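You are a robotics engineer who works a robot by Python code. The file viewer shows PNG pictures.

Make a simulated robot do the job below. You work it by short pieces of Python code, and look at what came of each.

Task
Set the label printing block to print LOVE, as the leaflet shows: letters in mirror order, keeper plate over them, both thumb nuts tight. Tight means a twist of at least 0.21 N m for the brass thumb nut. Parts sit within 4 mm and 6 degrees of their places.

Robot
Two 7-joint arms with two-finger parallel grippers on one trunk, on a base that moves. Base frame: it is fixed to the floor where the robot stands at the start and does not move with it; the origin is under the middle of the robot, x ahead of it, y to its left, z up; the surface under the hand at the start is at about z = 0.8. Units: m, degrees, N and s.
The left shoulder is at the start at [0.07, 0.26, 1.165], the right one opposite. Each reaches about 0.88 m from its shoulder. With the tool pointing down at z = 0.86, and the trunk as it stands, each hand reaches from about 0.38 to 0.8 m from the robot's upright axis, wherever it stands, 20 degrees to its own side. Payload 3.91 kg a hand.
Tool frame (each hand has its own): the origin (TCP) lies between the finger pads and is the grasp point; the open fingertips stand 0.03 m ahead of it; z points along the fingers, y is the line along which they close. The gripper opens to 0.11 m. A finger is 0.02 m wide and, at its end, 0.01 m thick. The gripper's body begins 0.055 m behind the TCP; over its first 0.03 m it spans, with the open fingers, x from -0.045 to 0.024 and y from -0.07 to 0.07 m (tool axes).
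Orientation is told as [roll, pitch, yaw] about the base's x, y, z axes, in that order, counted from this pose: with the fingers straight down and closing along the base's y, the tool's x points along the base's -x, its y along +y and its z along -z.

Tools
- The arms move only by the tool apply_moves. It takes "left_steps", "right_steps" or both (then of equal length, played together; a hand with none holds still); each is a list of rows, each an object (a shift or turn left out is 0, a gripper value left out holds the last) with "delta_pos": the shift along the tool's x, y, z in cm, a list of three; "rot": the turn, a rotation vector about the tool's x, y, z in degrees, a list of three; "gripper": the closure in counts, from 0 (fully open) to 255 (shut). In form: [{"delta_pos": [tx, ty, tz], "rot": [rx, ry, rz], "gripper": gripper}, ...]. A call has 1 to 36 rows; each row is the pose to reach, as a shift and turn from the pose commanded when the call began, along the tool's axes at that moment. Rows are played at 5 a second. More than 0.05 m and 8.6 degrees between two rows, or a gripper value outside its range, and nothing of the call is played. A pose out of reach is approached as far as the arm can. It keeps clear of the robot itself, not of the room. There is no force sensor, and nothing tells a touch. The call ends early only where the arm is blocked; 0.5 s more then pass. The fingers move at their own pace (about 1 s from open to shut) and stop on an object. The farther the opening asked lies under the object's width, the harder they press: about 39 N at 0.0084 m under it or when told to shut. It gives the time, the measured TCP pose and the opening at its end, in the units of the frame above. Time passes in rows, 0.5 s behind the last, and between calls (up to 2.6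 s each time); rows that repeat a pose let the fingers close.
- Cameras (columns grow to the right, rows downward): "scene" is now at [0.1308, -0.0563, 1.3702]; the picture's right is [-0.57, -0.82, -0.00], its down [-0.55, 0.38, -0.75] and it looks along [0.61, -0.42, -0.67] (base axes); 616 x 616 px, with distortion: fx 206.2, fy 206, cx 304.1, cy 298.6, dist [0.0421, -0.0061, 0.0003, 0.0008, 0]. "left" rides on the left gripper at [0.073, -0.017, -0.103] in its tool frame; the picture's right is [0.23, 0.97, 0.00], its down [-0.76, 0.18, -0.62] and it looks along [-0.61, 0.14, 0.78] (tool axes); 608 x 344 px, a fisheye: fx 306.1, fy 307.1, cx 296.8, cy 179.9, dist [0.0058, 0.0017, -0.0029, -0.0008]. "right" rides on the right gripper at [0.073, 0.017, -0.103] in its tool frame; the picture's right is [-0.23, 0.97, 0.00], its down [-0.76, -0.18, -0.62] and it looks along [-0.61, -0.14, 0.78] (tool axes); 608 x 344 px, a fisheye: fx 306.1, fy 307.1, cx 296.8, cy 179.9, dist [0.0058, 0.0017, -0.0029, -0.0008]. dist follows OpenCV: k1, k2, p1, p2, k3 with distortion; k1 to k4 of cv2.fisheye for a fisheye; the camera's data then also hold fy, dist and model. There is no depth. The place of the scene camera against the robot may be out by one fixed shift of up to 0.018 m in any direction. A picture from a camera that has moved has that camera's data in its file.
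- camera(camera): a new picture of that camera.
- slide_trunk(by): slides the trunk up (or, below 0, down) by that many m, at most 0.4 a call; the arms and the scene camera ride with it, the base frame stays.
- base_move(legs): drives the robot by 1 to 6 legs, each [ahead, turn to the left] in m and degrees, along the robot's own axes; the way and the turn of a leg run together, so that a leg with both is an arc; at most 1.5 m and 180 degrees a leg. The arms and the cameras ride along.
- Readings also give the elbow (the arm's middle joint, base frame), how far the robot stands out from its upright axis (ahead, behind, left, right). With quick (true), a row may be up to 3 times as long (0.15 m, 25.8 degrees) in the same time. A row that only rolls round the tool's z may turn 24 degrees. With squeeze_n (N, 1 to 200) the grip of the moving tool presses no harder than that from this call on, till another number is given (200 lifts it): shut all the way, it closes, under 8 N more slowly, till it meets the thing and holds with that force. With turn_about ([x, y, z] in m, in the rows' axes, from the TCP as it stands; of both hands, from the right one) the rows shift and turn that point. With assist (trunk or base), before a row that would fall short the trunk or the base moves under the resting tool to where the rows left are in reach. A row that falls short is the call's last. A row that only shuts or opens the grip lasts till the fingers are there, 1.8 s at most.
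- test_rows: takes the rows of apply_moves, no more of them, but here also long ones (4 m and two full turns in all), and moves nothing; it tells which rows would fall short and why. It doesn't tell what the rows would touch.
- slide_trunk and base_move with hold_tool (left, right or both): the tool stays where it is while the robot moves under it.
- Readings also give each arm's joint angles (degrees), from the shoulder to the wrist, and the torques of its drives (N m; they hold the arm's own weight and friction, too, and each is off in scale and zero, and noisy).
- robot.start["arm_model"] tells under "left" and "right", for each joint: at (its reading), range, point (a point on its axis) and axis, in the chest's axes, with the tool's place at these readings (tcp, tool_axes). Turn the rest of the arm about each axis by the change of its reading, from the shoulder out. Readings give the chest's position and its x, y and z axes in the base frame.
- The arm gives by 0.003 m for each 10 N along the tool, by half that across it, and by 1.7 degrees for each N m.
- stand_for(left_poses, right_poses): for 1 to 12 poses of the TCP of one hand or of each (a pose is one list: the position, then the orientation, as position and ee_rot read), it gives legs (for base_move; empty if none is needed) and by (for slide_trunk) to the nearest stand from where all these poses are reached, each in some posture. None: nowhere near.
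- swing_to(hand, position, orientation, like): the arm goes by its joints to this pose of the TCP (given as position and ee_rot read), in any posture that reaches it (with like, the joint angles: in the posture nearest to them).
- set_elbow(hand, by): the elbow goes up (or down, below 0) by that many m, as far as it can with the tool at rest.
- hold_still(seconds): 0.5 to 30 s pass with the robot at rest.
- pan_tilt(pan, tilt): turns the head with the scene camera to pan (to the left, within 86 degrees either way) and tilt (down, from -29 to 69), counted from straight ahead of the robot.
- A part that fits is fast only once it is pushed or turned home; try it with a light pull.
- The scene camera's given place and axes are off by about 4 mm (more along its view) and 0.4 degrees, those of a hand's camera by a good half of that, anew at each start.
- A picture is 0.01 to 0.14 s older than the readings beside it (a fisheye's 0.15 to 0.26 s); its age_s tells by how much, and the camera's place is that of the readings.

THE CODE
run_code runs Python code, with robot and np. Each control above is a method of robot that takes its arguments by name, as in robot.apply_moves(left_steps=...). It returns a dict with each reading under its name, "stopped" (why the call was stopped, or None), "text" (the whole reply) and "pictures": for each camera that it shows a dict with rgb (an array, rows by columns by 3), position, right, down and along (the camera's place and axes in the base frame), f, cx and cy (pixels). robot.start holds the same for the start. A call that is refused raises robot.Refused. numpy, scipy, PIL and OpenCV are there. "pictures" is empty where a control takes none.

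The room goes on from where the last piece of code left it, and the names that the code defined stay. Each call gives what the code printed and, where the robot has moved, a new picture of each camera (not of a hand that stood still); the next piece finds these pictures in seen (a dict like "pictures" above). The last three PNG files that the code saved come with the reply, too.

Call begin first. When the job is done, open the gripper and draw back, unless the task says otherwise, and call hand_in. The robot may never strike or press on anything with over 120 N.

Request:
begin()

```text
The code runs in /workdir/runs/start0.
time_s: 0.0
left_position: [0.3159, -0.022, 1.0726]
left_ee_rot: [0.0, 0.1, 0.1]
left_finger_gap: 0.11
left_joint angles: [136.0, -3.0, -99.8, 122.4, -52.8, 31.6, -137.9]
left_joint torques: [11.11, 6.04, 4.78, -2.67, -0.31, 0.23, 0.09]
left_elbow: [0.3355, 0.2107, 1.4327]
right_position: [0.413, -0.4796, 1.1283]
right_ee_rot: [0.1, 0.1, 0.0]
right_finger_gap: 0.11
right_joint angles: [-14.4, 135.2, 16.2, 109.6, -69.2, 39.1, 129.7]
right_joint torques: [11.52, 12.67, 5.25, -4.41, -0.04, 0.02, 0.05]
right_elbow: [0.1653, -0.5193, 1.422]
trunk travel left (down, up): [-0.675, 0.265]
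robot x, y, heading: [0.0005, -0.0022, 0.1]
stands out: [0.468, 0.284, 0.323, 0.603]
chest position: [-0.0006, -0.0002, 1.1647]
chest axes: [[1.0, 0.0, -0.0001], [0.0, 1.0, 0.0002], [0.0001, -0.0002, 1.0]]
head pan, tilt: [-34.7, 41.8]
at 0 s; pictures: scene, right, left
```

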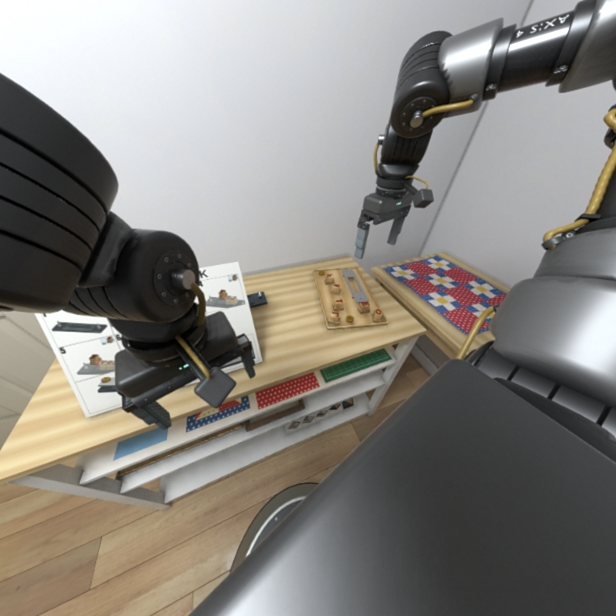

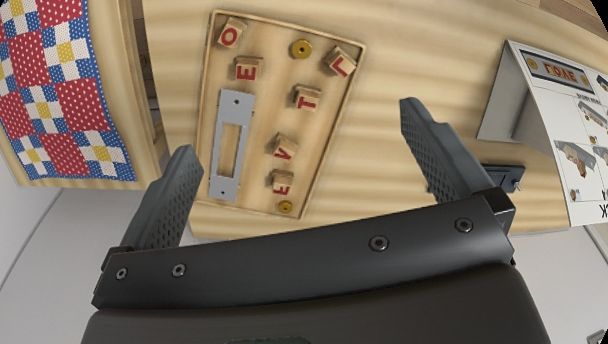

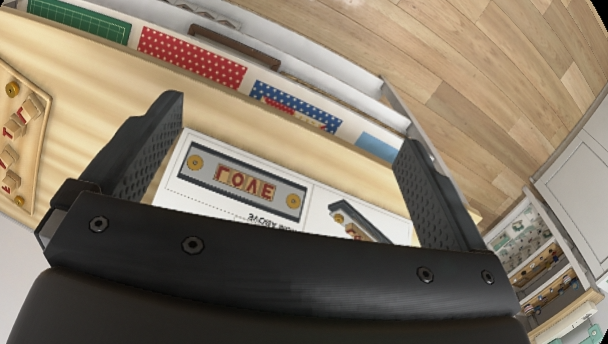

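```python
import numpy as np, cv2, json
from PIL import Image
s=robot.start
print(s.keys())
for k,v in s['pictures'].items():
    print(k,{a:(b if a!='rgb' else b.shape) for a,b in v.items()})
print(s['arm_model'])
def save(img,name,crop=None,scale=2):
    im=Image.fromarray(np.asarray(img).astype(np.uint8))
    if crop: im=im.crop(crop)
    im=im.resize((int(im.width*scale),int(im.height*scale)),Image.LANCZOS)
    im.save(name)
save(s['pictures']['scene']['rgb'],'a.png',(20,220,460,460),3)
save(s['pictures']['right']['rgb'],'b.png',None,2.5)
```

```text
dict_keys(['stopped', 'text', 'time_s', 'left_position', 'left_ee_rot', 'left_finger_gap', 'left_joint angles', 'left_joint torques', 'left_elbow', 'right_position', 'right_ee_rot', 'right_finger_gap', 'right_joint angles', 'right_joint torques', 'right_elbow', 'trunk travel left (down, up)', 'robot x, y, heading', 'stands out', 'chest position', 'chest axes', 'head pan, tilt', 'pictures', 'arm_model'])
scene {'position': array([ 0.1308, -0.0563,  1.3702]), 'right': array([-5.699e-01, -8.217e-01, -1.000e-04]), 'down': array([-0.5474,  0.3797, -0.7457]), 'along': array([ 0.6128, -0.4249, -0.6663]), 'f': 206.2, 'cx': 304.1, 'cy': 298.6, 'fy': 206.0, 'dist': array([ 0.0421, -0.0061,  0.0003,  0.0008,  0.    ]), 'model': 'radial', 'age_s': 0.099, 'rgb': (616, 616, 3)}
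right {'position': array([ 0.3399, -0.4623,  1.2313]), 'right': array([0.2266, 0.974 , 0.0017]), 'down': array([ 0.7626, -0.1785,  0.6218]), 'along': array([ 0.6059, -0.1396, -0.7832]), 'f': 306.1, 'cx': 296.8, 'cy': 179.9, 'fy': 307.1, 'dist': array([ 0.0058,  0.0017, -0.0029, -0.0008]), 'model': 'fisheye', 'age_s': 0.204, 'rgb': (344, 608, 3)}
left {'position': array([ 0.2423, -0.0372,  1.1749]), 'right': array([-2.286e-01,  9.736e-01,  8.000e-04]), 'down': array([0.7614, 0.1783, 0.6233]), 'along': array([ 0.6066,  0.1431, -0.782 ]), 'f': 306.1, 'cx': 296.8, 'cy': 179.9, 'fy': 307.1, 'dist': array([ 0.0058,  0.0017, -0.0029, -0.0008]), 'model': 'fisheye', 'age_s': 0.247, 'rgb': (344, 608, 3)}
{'left': {'at': [136.01, -2.97, -99.8, 122.38, -52.78, 31.63, -137.88], 'range': [[-66.0, 170.0], [-23.0, 147.0], [-147.0, 147.0], [2.0, 144.0], [-84.0, 84.0], [-115.0, 115.0], [-172.0, 172.0]], 'point': [[0.0698, 0.1881, 0.0], [0.0698, 0.2604, 0.0], [0.1486, 0.2545, 0.0816], [0.335, 0.2103, 0.2671], [0.2855, 0.0062, 0.1638], [0.3157, -0.021, 0.0977], [0.3156, -0.021, 0.0427]], 'axis': [[0.0, -1.0, 0.0002], [-0.7195, 0.0002, 0.6945], [-0.6936, 0.0517, -0.7185], [0.7151, 0.1699, -0.678], [-0.6324, 0.5706, -0.524], [0.6698, 0.7426, 0.0003], [0.0001, -0.0005, 1.0]], 'slides': [False, False, False, False, False, False, False], 'tcp': [0.3156, -0.0209, -0.0923], 'tool_axes': [[-1.0, -0.0012, 0.0001], [-0.0012, 1.0, 0.0005], [-0.0001, 0.0005, -1.0]]}, 'right': {'at': [-14.44, 135.18, 16.24, 109.61, -69.15, 39.1, 129.65], 'range': [[-66.0, 170.0], [-23.0, 147.0], [-147.0, 147.0], [2.0, 144.0], [-84.0, 84.0], [-115.0, 115.0], [-172.0, 172.0]], 'point': [[0.0698, -0.1875, 0.0001], [0.0698, -0.2599, 0.0001], [0.0899, -0.3399, 0.0781], [0.1671, -0.5204, 0.2586], [0.3827, -0.4407, 0.2141], [0.4139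, -0.4784, 0.154], [0.4139, -0.4784, 0.099]], 'axis': [[0.0, -1.0, 0.0002], [-0.9684, 0.0001, 0.2492], [0.1768, -0.7048, 0.6871], [-0.1022, 0.6811, 0.725], [0.495, -0.5973, 0.631], [0.77, 0.638, -0.0001], [0.0002, -0.0004, -1.0]], 'slides': [False, False, False, False, False, False, False], 'tcp': [0.4139, -0.4784, -0.036], 'tool_axes': [[-1.0, 0.0001, -0.0002], [0.0001, 1.0, -0.0004], [0.0002, -0.0004, -1.0]]}}
at 0 s; pictures: a.png, b.png
```

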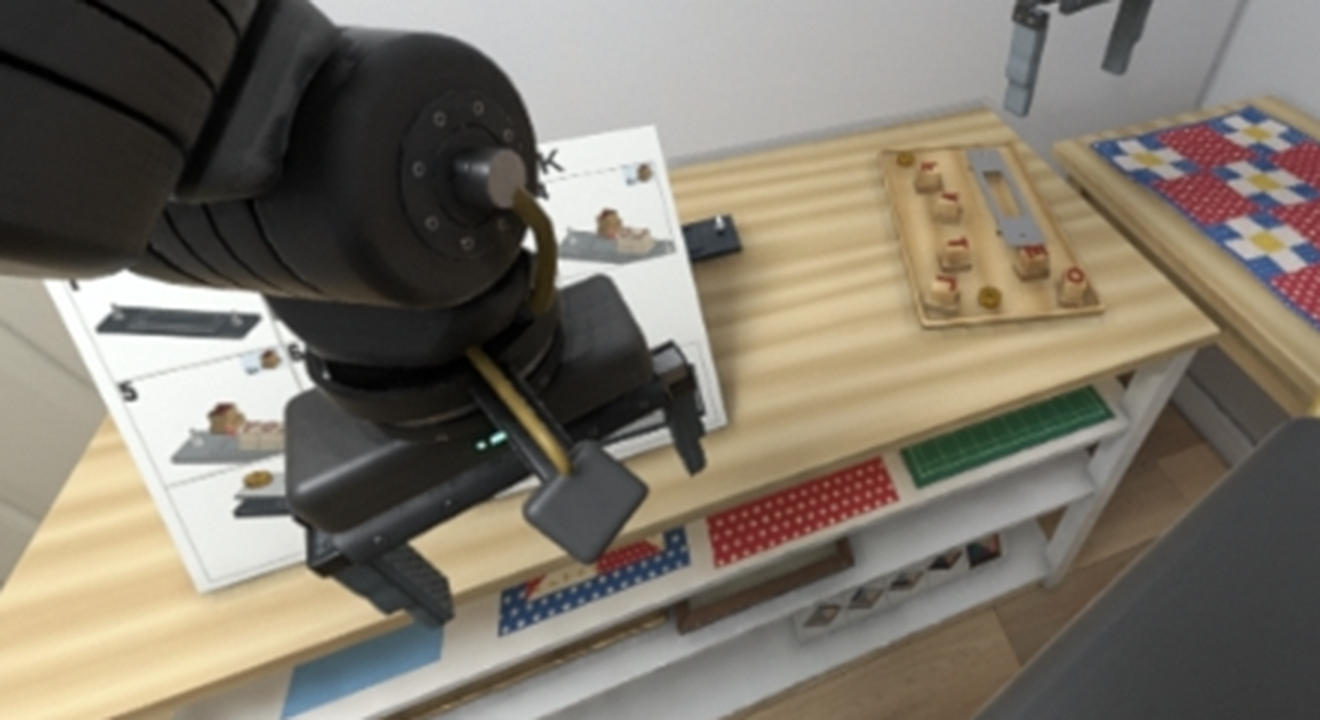

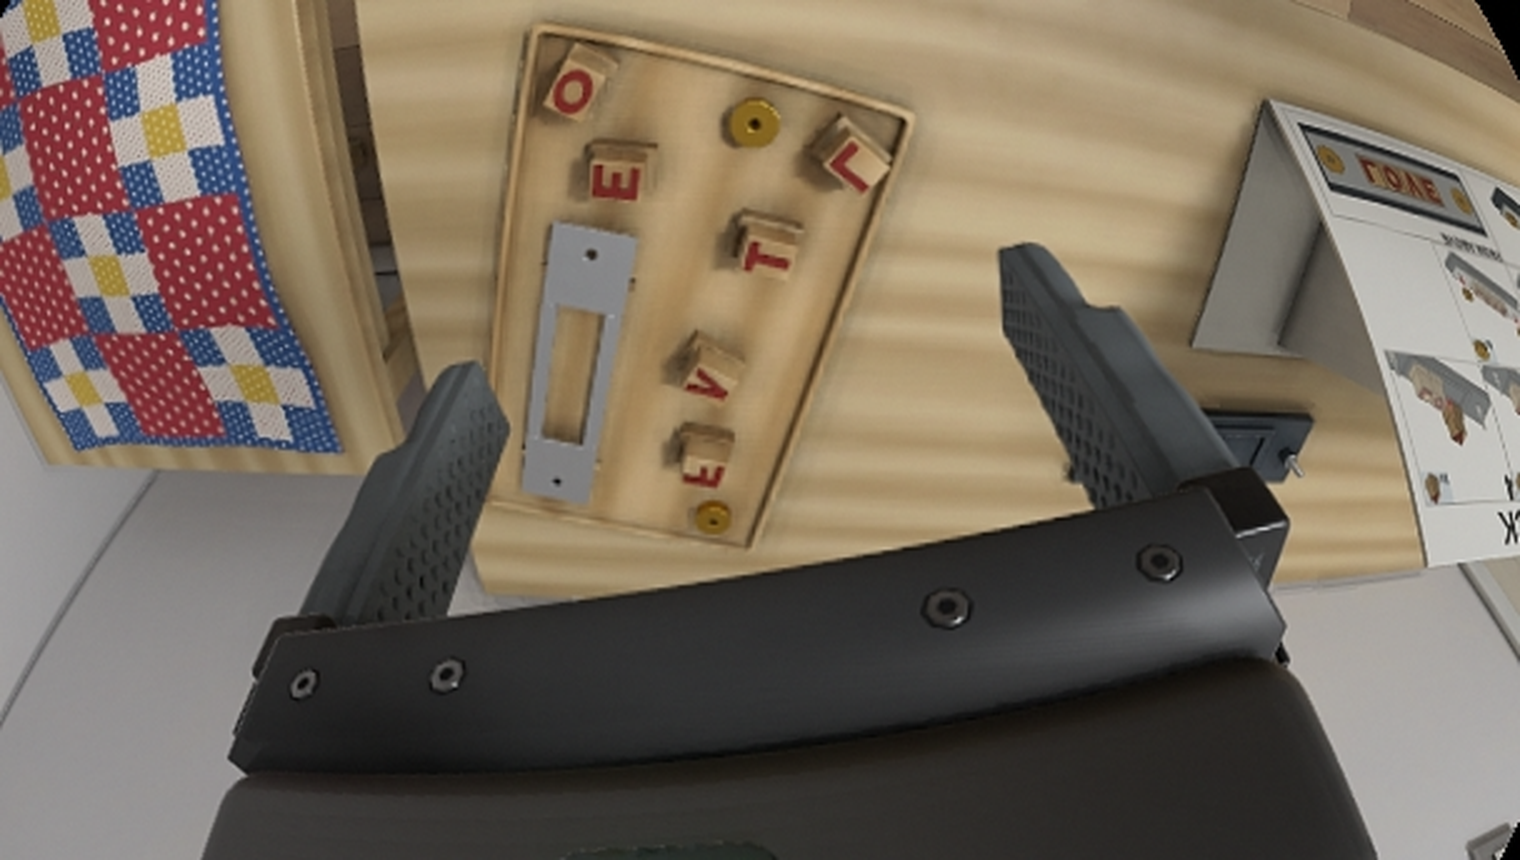

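```python
from scipy.spatial.transform import Rotation as Ro
R0=np.diag([-1.,1,-1])
def rpy2R(r): return Ro.from_euler('xyz',r,degrees=True).as_matrix()@R0
def R2rpy(R): return Ro.from_matrix(R@R0.T).as_euler('xyz',degrees=True)
last={'r':robot.start}
def upd(r):
    last['r']=r
    return r
def pose(h):
    r=last['r']; return np.array(r[h+'_position'],float),rpy2R(r[h+'_ee_rot'])
def proj(c,P):
    P=np.atleast_2d(np.asarray(P,float))-c['position']
    X=P@c['right'];Y=P@c['down'];Z=P@c['along']
    d=c['dist']
    if c['model']=='fisheye':
        r=np.hypot(X,Y);th=np.arctan2(r,Z)
        td=th*(1+d[0]*th**2+d[1]*th**4+d[2]*th**6+d[3]*th**8)
        k=td/np.maximum(r,1e-12)
        return np.stack([c['f']*X*k+c['cx'],c['fy']*Y*k+c['cy']],1)
    x=X/Z;y=Y/Z;r2=x*x+y*y
    k=1+d[0]*r2+d[1]*r2**2+d[4]*r2**3
    xd=x*k+2*d[2]*x*y+d[3]*(r2+2*x*x);yd=y*k+d[2]*(r2+2*y*y)+2*d[3]*x*y
    return np.stack([c['f']*xd+c['cx'],c['fy']*yd+c['cy']],1)
def ray(c,uv):
    uv=np.atleast_2d(np.asarray(uv,float))
    K=np.array([[c['f'],0,c['cx']],[0,c['fy'],c['cy']],[0,0,1]])
    if c['model']=='fisheye':
        xd=(uv[:,0]-c['cx'])/c['f'];yd=(uv[:,1]-c['cy'])/c['fy']
        td=np.hypot(xd,yd);th=td.copy();d=c['dist']
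        for i in range(20): th=td/(1+d[0]*th**2+d[1]*th**4+d[2]*th**6+d[3]*th**8)
        k=np.sin(th)/np.maximum(td,1e-12)
        v=np.stack([xd*k,yd*k,np.cos(th)],1)
    else:
        n=cv2.undistortPoints(uv.reshape(-1,1,2),K,np.array(c['dist'])).reshape(-1,2)
        v=np.c_[n,np.ones(len(n))]
    w=v@np.stack([c['right'],c['down'],c['along']])
    return w/np.linalg.norm(w,axis=1,keepdims=True)
def onz(c,uv,z):
    w=ray(c,uv);t=(z-c['position'][2])/w[:,2]
    return c['position']+w*t[:,None]
def tri(obs):
    A=np.zeros((3,3));b=np.zeros(3)
    for c,uv in obs:
        w=ray(c,uv)[0];M=np.eye(3)-np.outer(w,w);A+=M;b+=M@c['position']
    P=np.linalg.solve(A,b)
    return P,[np.round(proj(c,P)[0]-np.array(uv),1) for c,uv in obs]
def topview(c,z,x0,x1,y0,y1,res=0.0005,name=None,grid=0.02):
    # picture up = +x, picture right = -y
    xs=np.arange(x1,x0,-res);ys=np.arange(y1,y0,-res)
    X,Y=np.meshgrid(xs,ys,indexing='ij')
    uv=proj(c,np.stack([X.ravel(),Y.ravel(),np.full(X.size,z)],1)).astype(np.float32)
    im=cv2.remap(c['rgb'],uv[:,0].reshape(X.shape),uv[:,1].reshape(X.shape),cv2.INTER_CUBIC)
    im=np.ascontiguousarray(im)
    if grid:
        for x in np.arange(np.ceil(x0/grid)*grid,x1,grid):
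            r=int(round((x1-x)/res));cv2.line(im,(0,r),(8,r),(0,0,255),1);cv2.putText(im,'%.3f'%x,(10,r+4),0,0.4,(0,0,255),1)
        for y in np.arange(np.ceil(y0/grid)*grid,y1,grid):
            q=int(round((y1-y)/res));cv2.line(im,(q,0),(q,8),(0,0,255),1);cv2.putText(im,'%.2f'%y,(q-18,20),0,0.4,(0,0,255),1)
    if name: Image.fromarray(im).save(name)
    return im
cmd={}
def rows_to(h,targets,step=0.03,astep=7,grip=None):
    p0,Rr=cmd.get(h) or pose(h)
    rows=[];pa,Ra=p0,Rr
    for (p,R) in targets:
        p=np.array(p,float)
        rv=Ro.from_matrix(Ra.T@R).as_rotvec()
        n=max(1,int(np.ceil(max(np.linalg.norm(p-pa)/step,np.degrees(np.linalg.norm(rv))/astep)-1e-9)))
        for i in range(1,n+1):
            pi=pa+(p-pa)*i/n;Ri=Ra@Ro.from_rotvec(rv*i/n).as_matrix()
            row={'delta_pos':list(map(float,Rr.T@(pi-p0)*100)),'rot':list(map(float,np.degrees(Ro.from_matrix(Rr.T@Ri).as_rotvec())))}
            if grip is not None: row['gripper']=grip
            rows.append(row)
        pa,Ra=p,R
    return rows
def show(r,h):
    print(h,'t',r['time_s'],'pos',r[h+'_position'],'rot',r[h+'_ee_rot'],'gap',r[h+'_finger_gap'],'stopped',r['stopped'])
    print('   q',r[h+'_joint angles'],'tau',r[h+'_joint torques'])
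rows=rows_to('left',[([0.30,-0.022,1.12],rpy2R([0,0,0])),([0.30,0.33,1.12],rpy2R([0,0,0]))])
print(robot.test_rows(left_steps=rows)['text'])
r=upd(robot.apply_moves(left_steps=rows));print(r['text'])
r=upd(robot.pan_tilt(pan=0,tilt=42))
c=robot.camera(camera='scene')['pictures']['scene']
save(c['rgb'],'a.png',(150,150,500,450),4)
```

```text
left hand would fall short: row 10, 11, 12, 13, 14 (row 10: joint 1, 4 at its end (1 is at the shoulder); short by 0.02 m and 0.0 degrees; the last pose is in reach with the trunk moved by -0.05 m; with assist the robot looks for a place from which the rows are in reach)
time_s: 3.1
left_position: [0.3011, 0.1956, 1.1213]
left_ee_rot: [0.1, -0.1, -0.1]
left_finger_gap: 0.11
left_joint angles: [169.5, 19.5, -139.5, 143.8, -27.8, 37.4, -158.3]
left_joint torques: [6.51, -1.09, 2.38, -3.28, -0.47, 0.22, 0.12]
left_elbow: [0.1581, 0.3705, 1.5155]
left hand out of reach, approached as far as the arm can: row 10 (row 10: joint 1, 4 at its end (1 is at the shoulder); short by 0.018 m and 0.0 degrees)
right_position: [0.413, -0.4798, 1.1282]
right_ee_rot: [0.1, 0.1, 0.0]
right_finger_gap: 0.11
right_joint angles: [-14.5, 135.2, 16.2, 109.6, -69.1, 39.1, 129.6]
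right_joint torques: [11.39, 13.0, 4.98, -4.23, -0.1, -0.02, 0.03]
right_elbow: [0.1669, -0.5228, 1.4241]
left joints allow a turn about the tool's z of: [10.0, -330.0]
trunk travel left (down, up): [-0.675, 0.265]
robot x, y, heading: [0.0005, -0.0022, 0.1]
stands out: [0.468, 0.284, 0.447, 0.603]
chest position: [-0.001, -0.0001, 1.1648]
chest axes: [[1.0, 0.0002, 0.0002], [-0.0002, 1.0, 0.0002], [-0.0002, -0.0002, 1.0]]
head pan, tilt: [-34.7, 41.8]
at 4 s; pictures: scene, left, a.png
```

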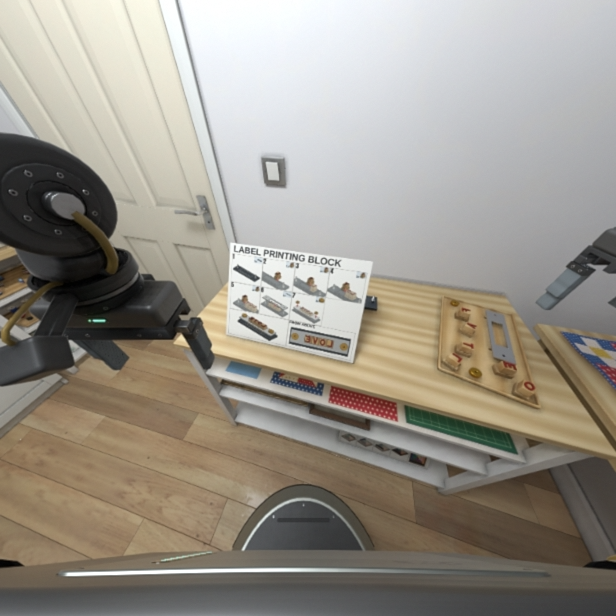

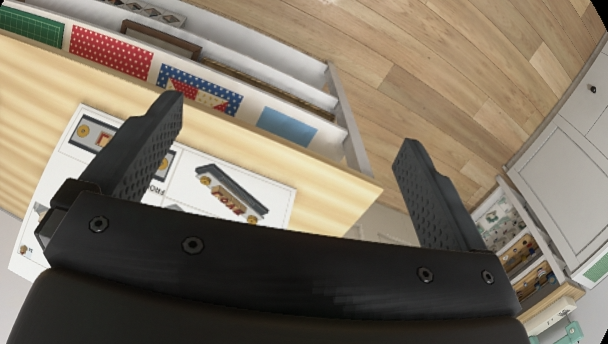

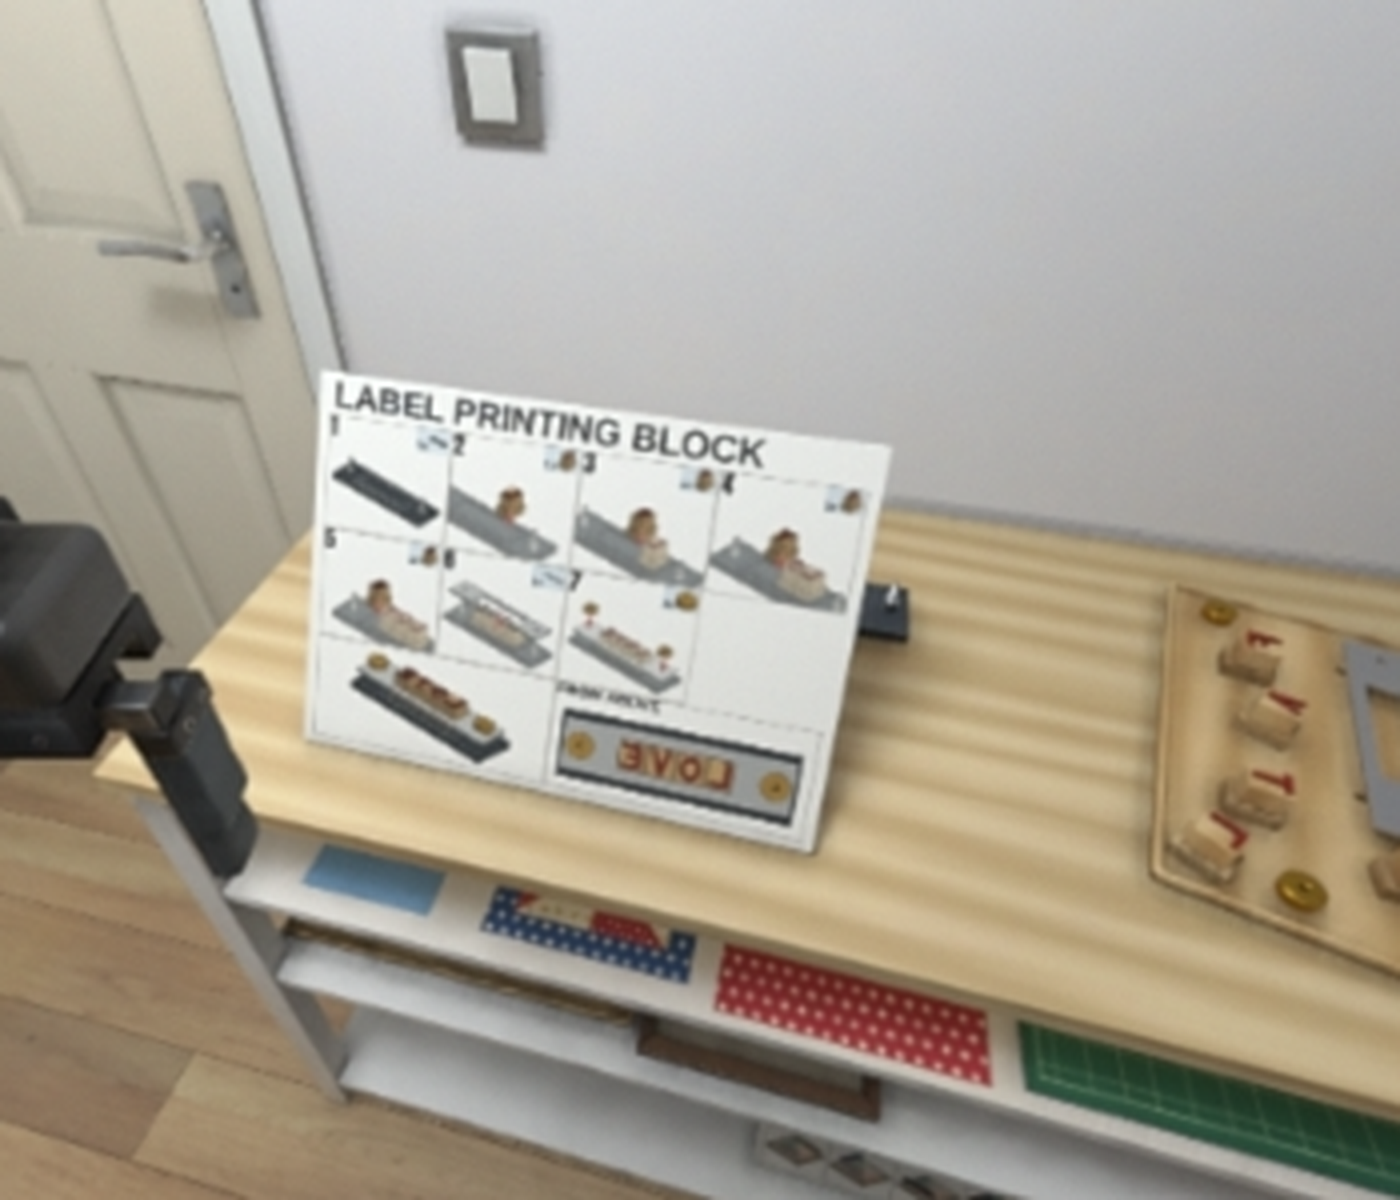

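```python
S0=robot.start['pictures'];S1=dict(seen)
c=seen['scene']
def up(u,v): return (150+u/4-0.375,150+v/4-0.375)
for n,uv in dict(tableFL=(95,770),leafBL=(305,740),leafBR=(815,850),blockR1=(908,590),blockR2=(908,638),trayFL=(1152,875),trayBL=(1172,585),backedge=(900,512),back2=(1390,580),front=(900,985)).items():
    print(n,onz(c,up(*uv),0.8).round(3))
c0=S0['scene']
def up0(u,v): return (20+u/3-0.33,220+v/3-0.33)
cr=S0['right']
def upr(u,v): return (u/2.5-0.3,v/2.5-0.3)
print('leaf TR',tri([(c,up(891,447)),(c0,up0(655,127)),(cr,upr(1426,567))]))
print('leaf BR',tri([(c,up(815,850)),(c0,up0(727,425)),(cr,upr(1267,101))]))
print('nut1',tri([(c,up(1301,889)),(c0,up0(989,297)),(cr,upr(754,124))]))
print('nut2',tri([(c,up(1218,610)),(c0,up0(905,159)),(cr,upr(713,519))]))
topview(cr,0.8,0.3,0.9,-0.8,0.2,0.001,'a.png',0.05)
topview(c,0.8,0.3,0.9,-0.8,0.4,0.001,'b.png',0.05)
```

```text
tableFL [[0.567 0.433 0.8  ]]
leafBL [[0.596 0.27  0.8  ]]
leafBR [[ 0.491 -0.151  0.8  ]]
blockR1 [[ 0.792 -0.3    0.8  ]]
blockR2 [[ 0.721 -0.282  0.8  ]]
trayFL [[ 0.474 -0.395  0.8  ]]
trayBL [[ 0.799 -0.57   0.8  ]]
backedge [[ 0.928 -0.326  0.8  ]]
back2 [[ 0.807 -0.789  0.8  ]]
front [[ 0.391 -0.189  0.8  ]]
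leaf TR (array([ 0.62719628, -0.18413249,  1.0665757 ]), [array([0.2, 2.2]), array([0.4, 2. ]), array([2. , 8.5])])
leaf BR (array([ 0.48073195, -0.14850068,  0.80732071]), [array([0.3, 1.8]), array([1.4, 0.9]), array([2.7, 5.5])])
nut1 (array([ 0.4483816 , -0.47634133,  0.82327514]), [array([1.4, 1.1]), array([0.8, 0.8]), array([3.1, 4.5])])
nut2 (array([ 0.72985076, -0.57122823,  0.82174248]), [array([0.7, 1.5]), array([0.5, 1.1]), array([2.1, 5.8])])
at 4 s; pictures: a.png, b.png
```

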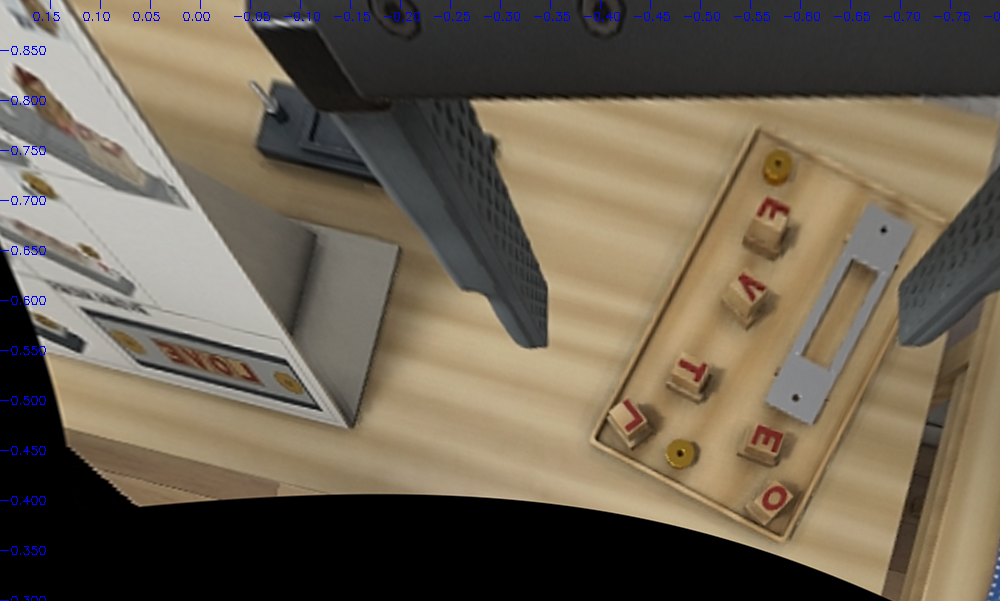

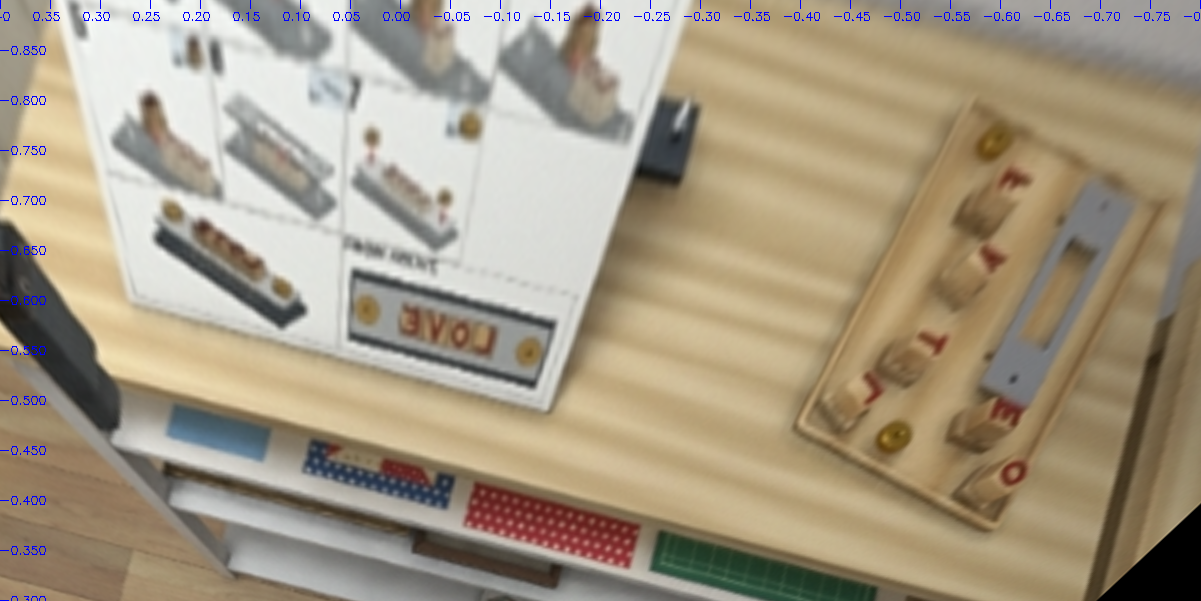

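```python
def go(h,targets,grip=None,step=0.03,astep=7,test=True,quiet=False,**kw):
    rows=rows_to(h,targets,step,astep,grip)
    assert len(rows)<=36,len(rows)
    if test:
        t=robot.test_rows(**{h+'_steps':rows})['text']
        if 'short' in t and 'would fall short' in t:
            print('TEST:',t);return None
    r=upd(robot.apply_moves(**{h+'_steps':rows},**kw))
    if r['stopped'] or 'out of reach' in r['text']:
        print('!!',r['text']);cmd.pop(h,None)
    else: cmd[h]=(np.array(targets[-1][0],float),targets[-1][1])
    if not quiet: show(r,h)
    return r
def pic(h):
    return robot.camera(camera=h)['pictures'][h]
r=go('left',[([0.46,0.10,1.07],rpy2R([0,-40,-28]))])
if r:
    robot.hold_still(seconds=0.5)
    L1=pic('left')
    save(L1['rgb'][::-1,::-1],'a.png',None,2.5)
```

```text
TEST: left hand would fall short: row 7 (row 7: joint 4, 5, 7 at its end (1 is at the shoulder); short by 0.027 m and 7.0 degrees; the last pose is in reach with the trunk moved by 0.05 m; with assist the robot looks for a place from which the rows are in reach)
at 4 s; pictures: scene
```

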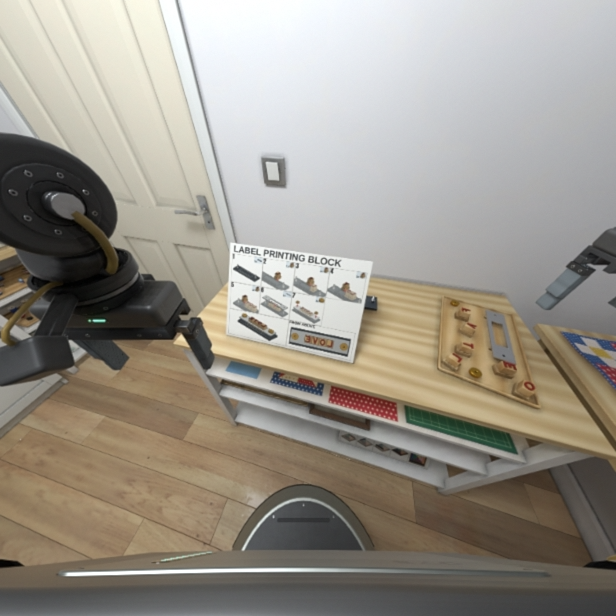

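```python
AM=robot.start['arm_model']
def fk(h,q,chest=None,pts=False):
    m=AM[h];T=np.eye(4);P=[]
    for i in range(7):
        a=np.array(m['axis'][i]);a=a/np.linalg.norm(a);p=np.array(m['point'][i])
        P.append(T[:3,:3]@p+T[:3,3])
        Rr=Ro.from_rotvec(a*np.radians(q[i]-m['at'][i])).as_matrix()
        Ti=np.eye(4);Ti[:3,:3]=Rr;Ti[:3,3]=p-Rr@p
        T=T@Ti
    p=T[:3,:3]@np.array(m['tcp'])+T[:3,3];R=T[:3,:3]@np.array(m['tool_axes']).T
    if chest is None: chest=(np.array(last['r']['chest position']),np.array(last['r']['chest axes']).T)
    cp,cR=chest
    if pts: return cp+cR@p,cR@R,[cp+cR@x for x in P]
    return cp+cR@p,cR@R
for h in('left','right'):
    p,R=fk(h,last['r'][h+'_joint angles']);print(p,R2rpy(R),pose(h)[0])
for tg in [([0.46,0.10,1.05],[0,-40,-15]),([0.47,0.10,1.03],[0,-40,-15]),([0.47,0.08,1.03],[0,-35,-20]),([0.46,0.08,1.05],[0,-30,-20])]:
    rows=rows_to('left',[(tg[0],rpy2R(tg[1]))])
    print(tg,robot.test_rows(left_steps=rows)['text'])
```

```text
[0.30129797 0.19517788 1.12195668] [ 0.1898181  -0.13684416 -0.15673659] [0.3014 0.1957 1.121 ]
[ 0.41334245 -0.47844904  1.12827059] [-0.01782161  0.05152418  0.04606641] [ 0.4132 -0.4798  1.1281]
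([0.46, 0.1, 1.05], [0, -40, -15]) every row is in reach
([0.47, 0.1, 1.03], [0, -40, -15]) every row is in reach
([0.47, 0.08, 1.03], [0, -35, -20]) every row is in reach
([0.46, 0.08, 1.05], [0, -30, -20]) every row is in reach
at 4 s; pictures: scene
```

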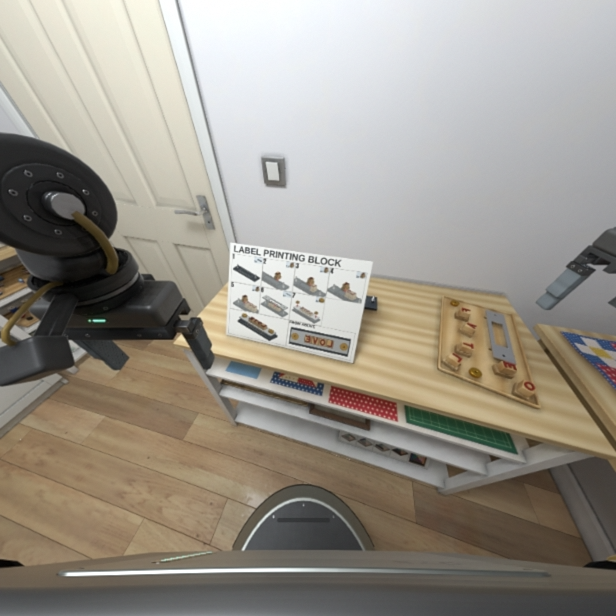

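```python
r=go('left',[([0.47,0.09,1.04],rpy2R([0,-40,-18]))])
robot.hold_still(seconds=0.5)
L1=pic('left')
save(L1['rgb'][::-1,::-1],'a.png',None,2.5)
```

```text
left t 6.5 pos [0.4711, 0.0889, 1.0414] rot [-0.2, -40.0, -17.8] gap 0.11 stopped None
   q [133.5, 10.7, -121.9, 137.8, -53.7, -24.5, -166.3] tau [12.86, 2.17, 3.99, -1.51, -0.62, -0.55, 0.14]
at 7 s; pictures: scene, left, a.png
```

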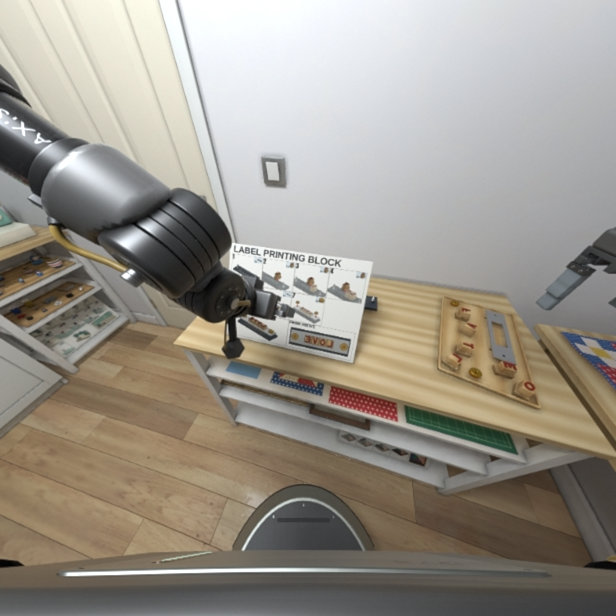

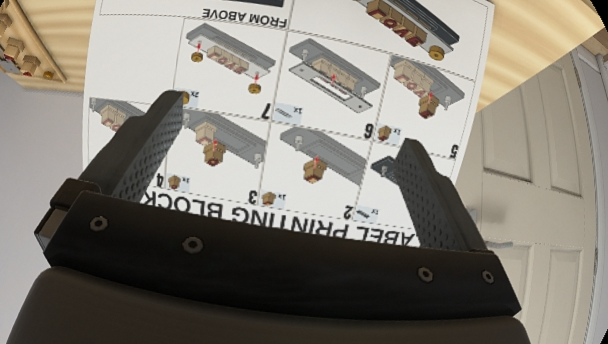

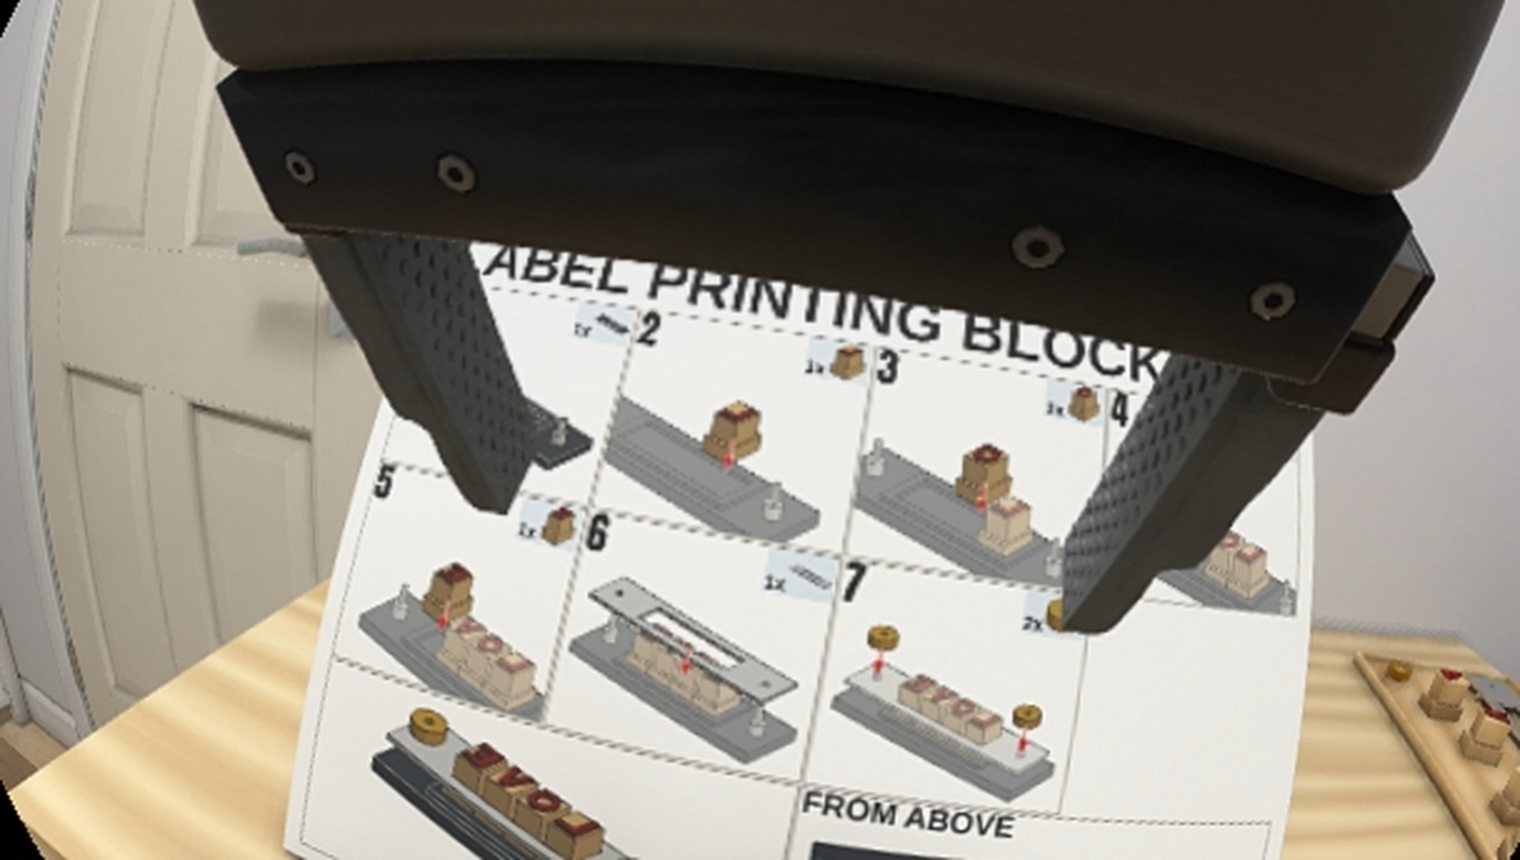

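```python
BR=np.array([0.488,-0.150,0.803]);BL=np.array([0.597,0.268,0.803]);TR=np.array([0.628,-0.186,1.066])
ea=(BR-BL)/np.linalg.norm(BR-BL);eb=(TR-BR);eb-=ea*(eb@ea);eb/=np.linalg.norm(eb);nl=np.cross(ea,eb);print(nl)
def planeview(c,O,ea,eb,a0,a1,b0,b1,res,name=None):
    A,B=np.meshgrid(np.arange(a0,a1,res),np.arange(b1,b0,-res))
    P=O+A.reshape(-1,1)*ea+B.reshape(-1,1)*eb
    uv=proj(c,P).astype(np.float32)
    im=cv2.remap(c['rgb'],uv[:,0].reshape(A.shape),uv[:,1].reshape(A.shape),cv2.INTER_CUBIC)
    if name: Image.fromarray(im).save(name)
    return im
def leafdist(p,R):
    pts=[p+R@np.array([x,y,z]) for x,y,z in[(0.01,0.065,0.03),(-0.01,0.065,0.03),(0.01,-0.065,0.03),(-0.01,-0.065,0.03)]]
    return min((q-BR)@nl for q in pts)
p=np.array([0.475,0.0,0.945]);R=rpy2R([0,-40,-18]);print(leafdist(*pose('left')),leafdist(p,R))
r=go('left',[(p,R)])
if r:
    robot.hold_still(seconds=0.5)
    L2=pic('left')
    planeview(L2,BL,ea,eb,0.1,0.45,-0.02,0.2,0.00025,'b.png')
planeview(L1,BL,ea,eb,-0.01,0.45,0.03,0.3,0.0003,'a.png');
```

```text
[-0.84799433  0.22112771  0.48167225]
0.14706921297693862 0.07768283242437957
left t 8.5 pos [0.4739, -0.0014, 0.9457] rot [-0.2, -40.0, -17.7] gap 0.11 stopped None
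   q [120.3, -9.1, -124.9, 125.6, -56.1, -33.0, -157.0] tau [13.8, 4.65, 4.39, -0.84, -1.09, -0.56, 0.1]
at 9 s; pictures: scene, left, b.png, a.png
```

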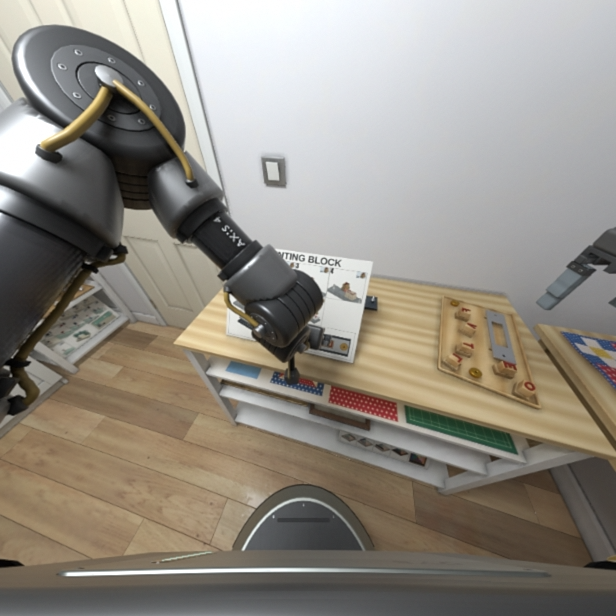

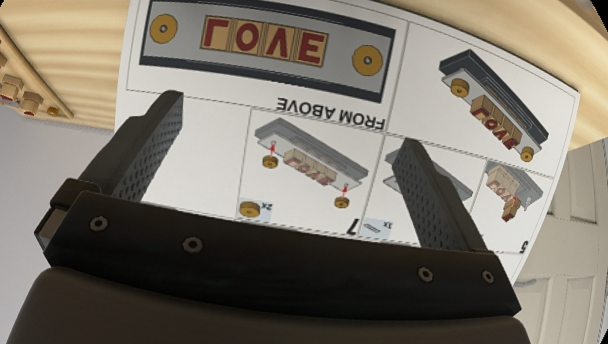

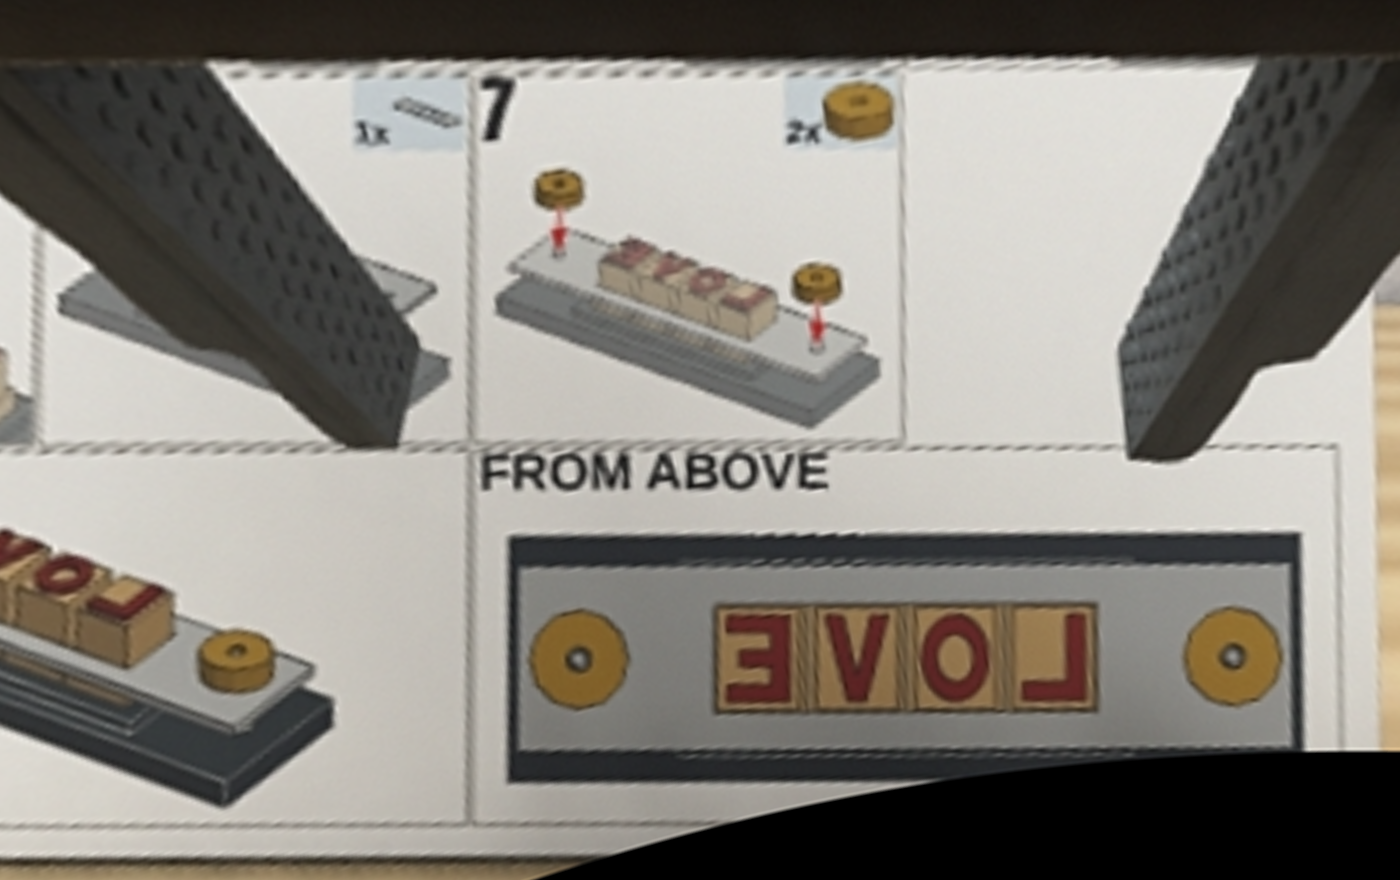

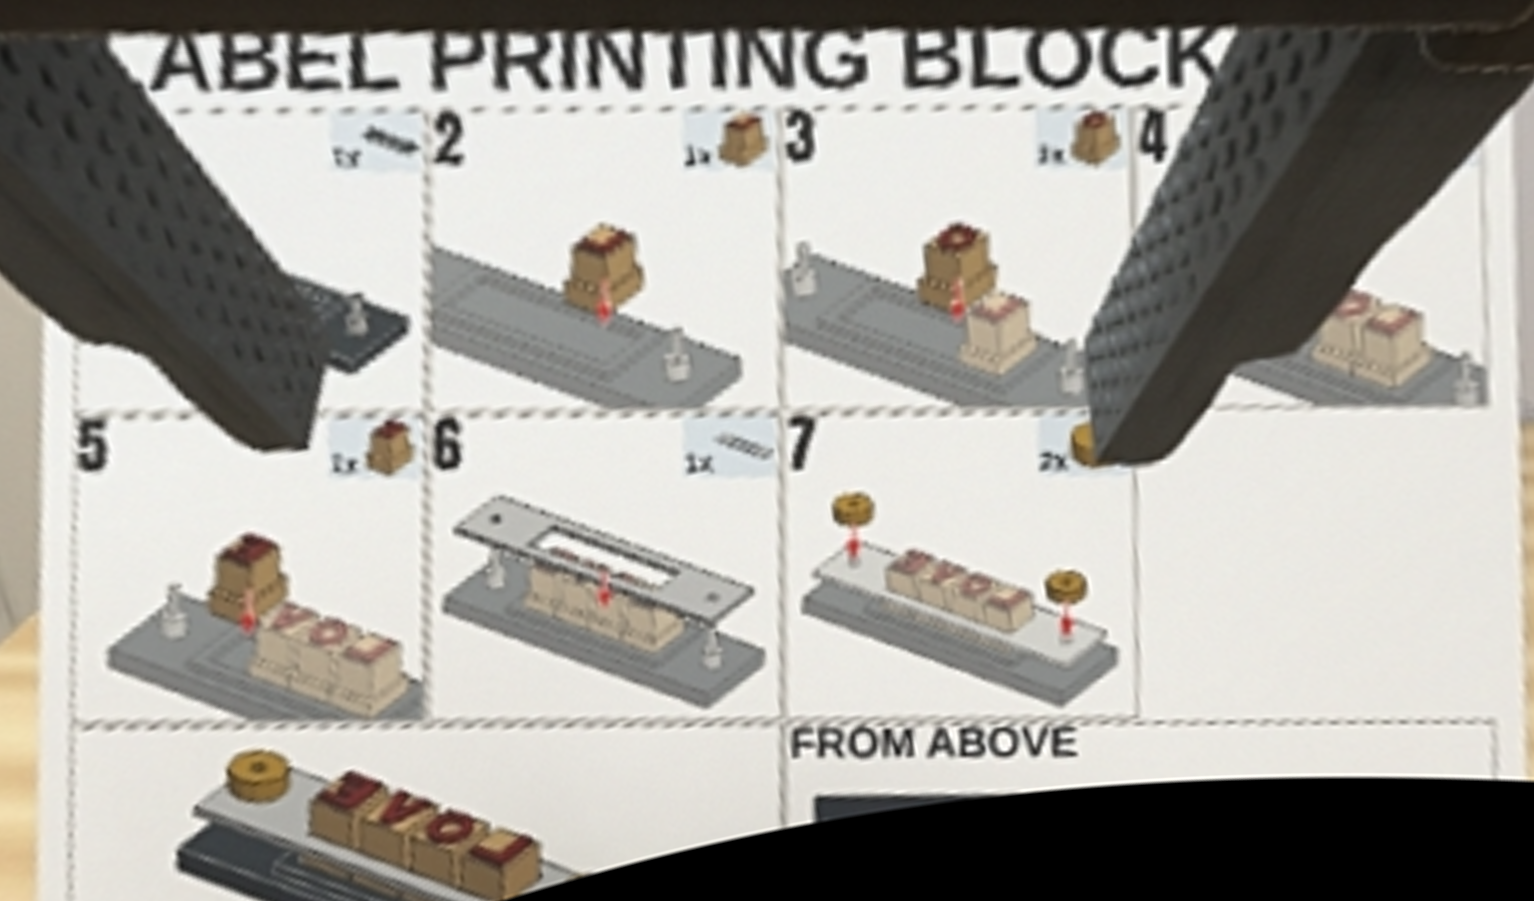

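```python
r=go('left',[([0.42,0.05,1.02],rpy2R([0,-30,-10])),([0.36,0.2,1.08],rpy2R([0,0,0]))])
ims=[]
for pan,tilt in[(-70,50),(70,45)]:
    upd(robot.pan_tilt(pan=pan,tilt=tilt));ims.append(pic('scene'))
Image.fromarray(np.hstack([i['rgb'] for i in ims])).save('a.png')
upd(robot.pan_tilt(pan=-25,tilt=55))
print(last['r']['text'])
```

```text
left t 11.5 pos [0.3584, 0.1983, 1.0814] rot [-0.4, 0.1, 0.0] gap 0.11 stopped None
   q [144.5, 29.1, -119.6, 138.1, -54.5, 31.2, -163.5] tau [10.4, -3.07, 4.26, -2.68, -0.41, 0.27, 0.02]
time_s: 18.1
left_position: [0.3589, 0.1978, 1.0812]
left_ee_rot: [-0.3, 0.0, 0.1]
left_finger_gap: 0.11
left_joint angles: [144.4, 29.0, -119.6, 138.0, -54.6, 31.1, -163.4]
left_joint torques: [10.73, -2.35, 4.37, -2.58, -0.29, 0.26, 0.07]
left_elbow: [0.2842, 0.4196, 1.4352]
right_position: [0.4129, -0.4796, 1.1283]
right_ee_rot: [0.1, 0.1, 0.0]
right_finger_gap: 0.11
right_joint angles: [-14.4, 135.2, 16.2, 109.6, -69.2, 39.1, 129.6]
right_joint torques: [11.44, 12.77, 5.06, -4.36, -0.08, -0.03, 0.05]
right_elbow: [0.1684, -0.5215, 1.4231]
trunk travel left (down, up): [-0.675, 0.265]
robot x, y, heading: [0.0005, -0.0022, 0.1]
stands out: [0.468, 0.284, 0.496, 0.603]
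chest position: [-0.0007, -0.0, 1.1644]
chest axes: [[1.0, 0.0, -0.0001], [0.0, 1.0, 0.0001], [0.0001, -0.0001, 1.0]]
head pan, tilt: [-25.0, 55.0]
at 18 s; pictures: scene, left, a.png
```

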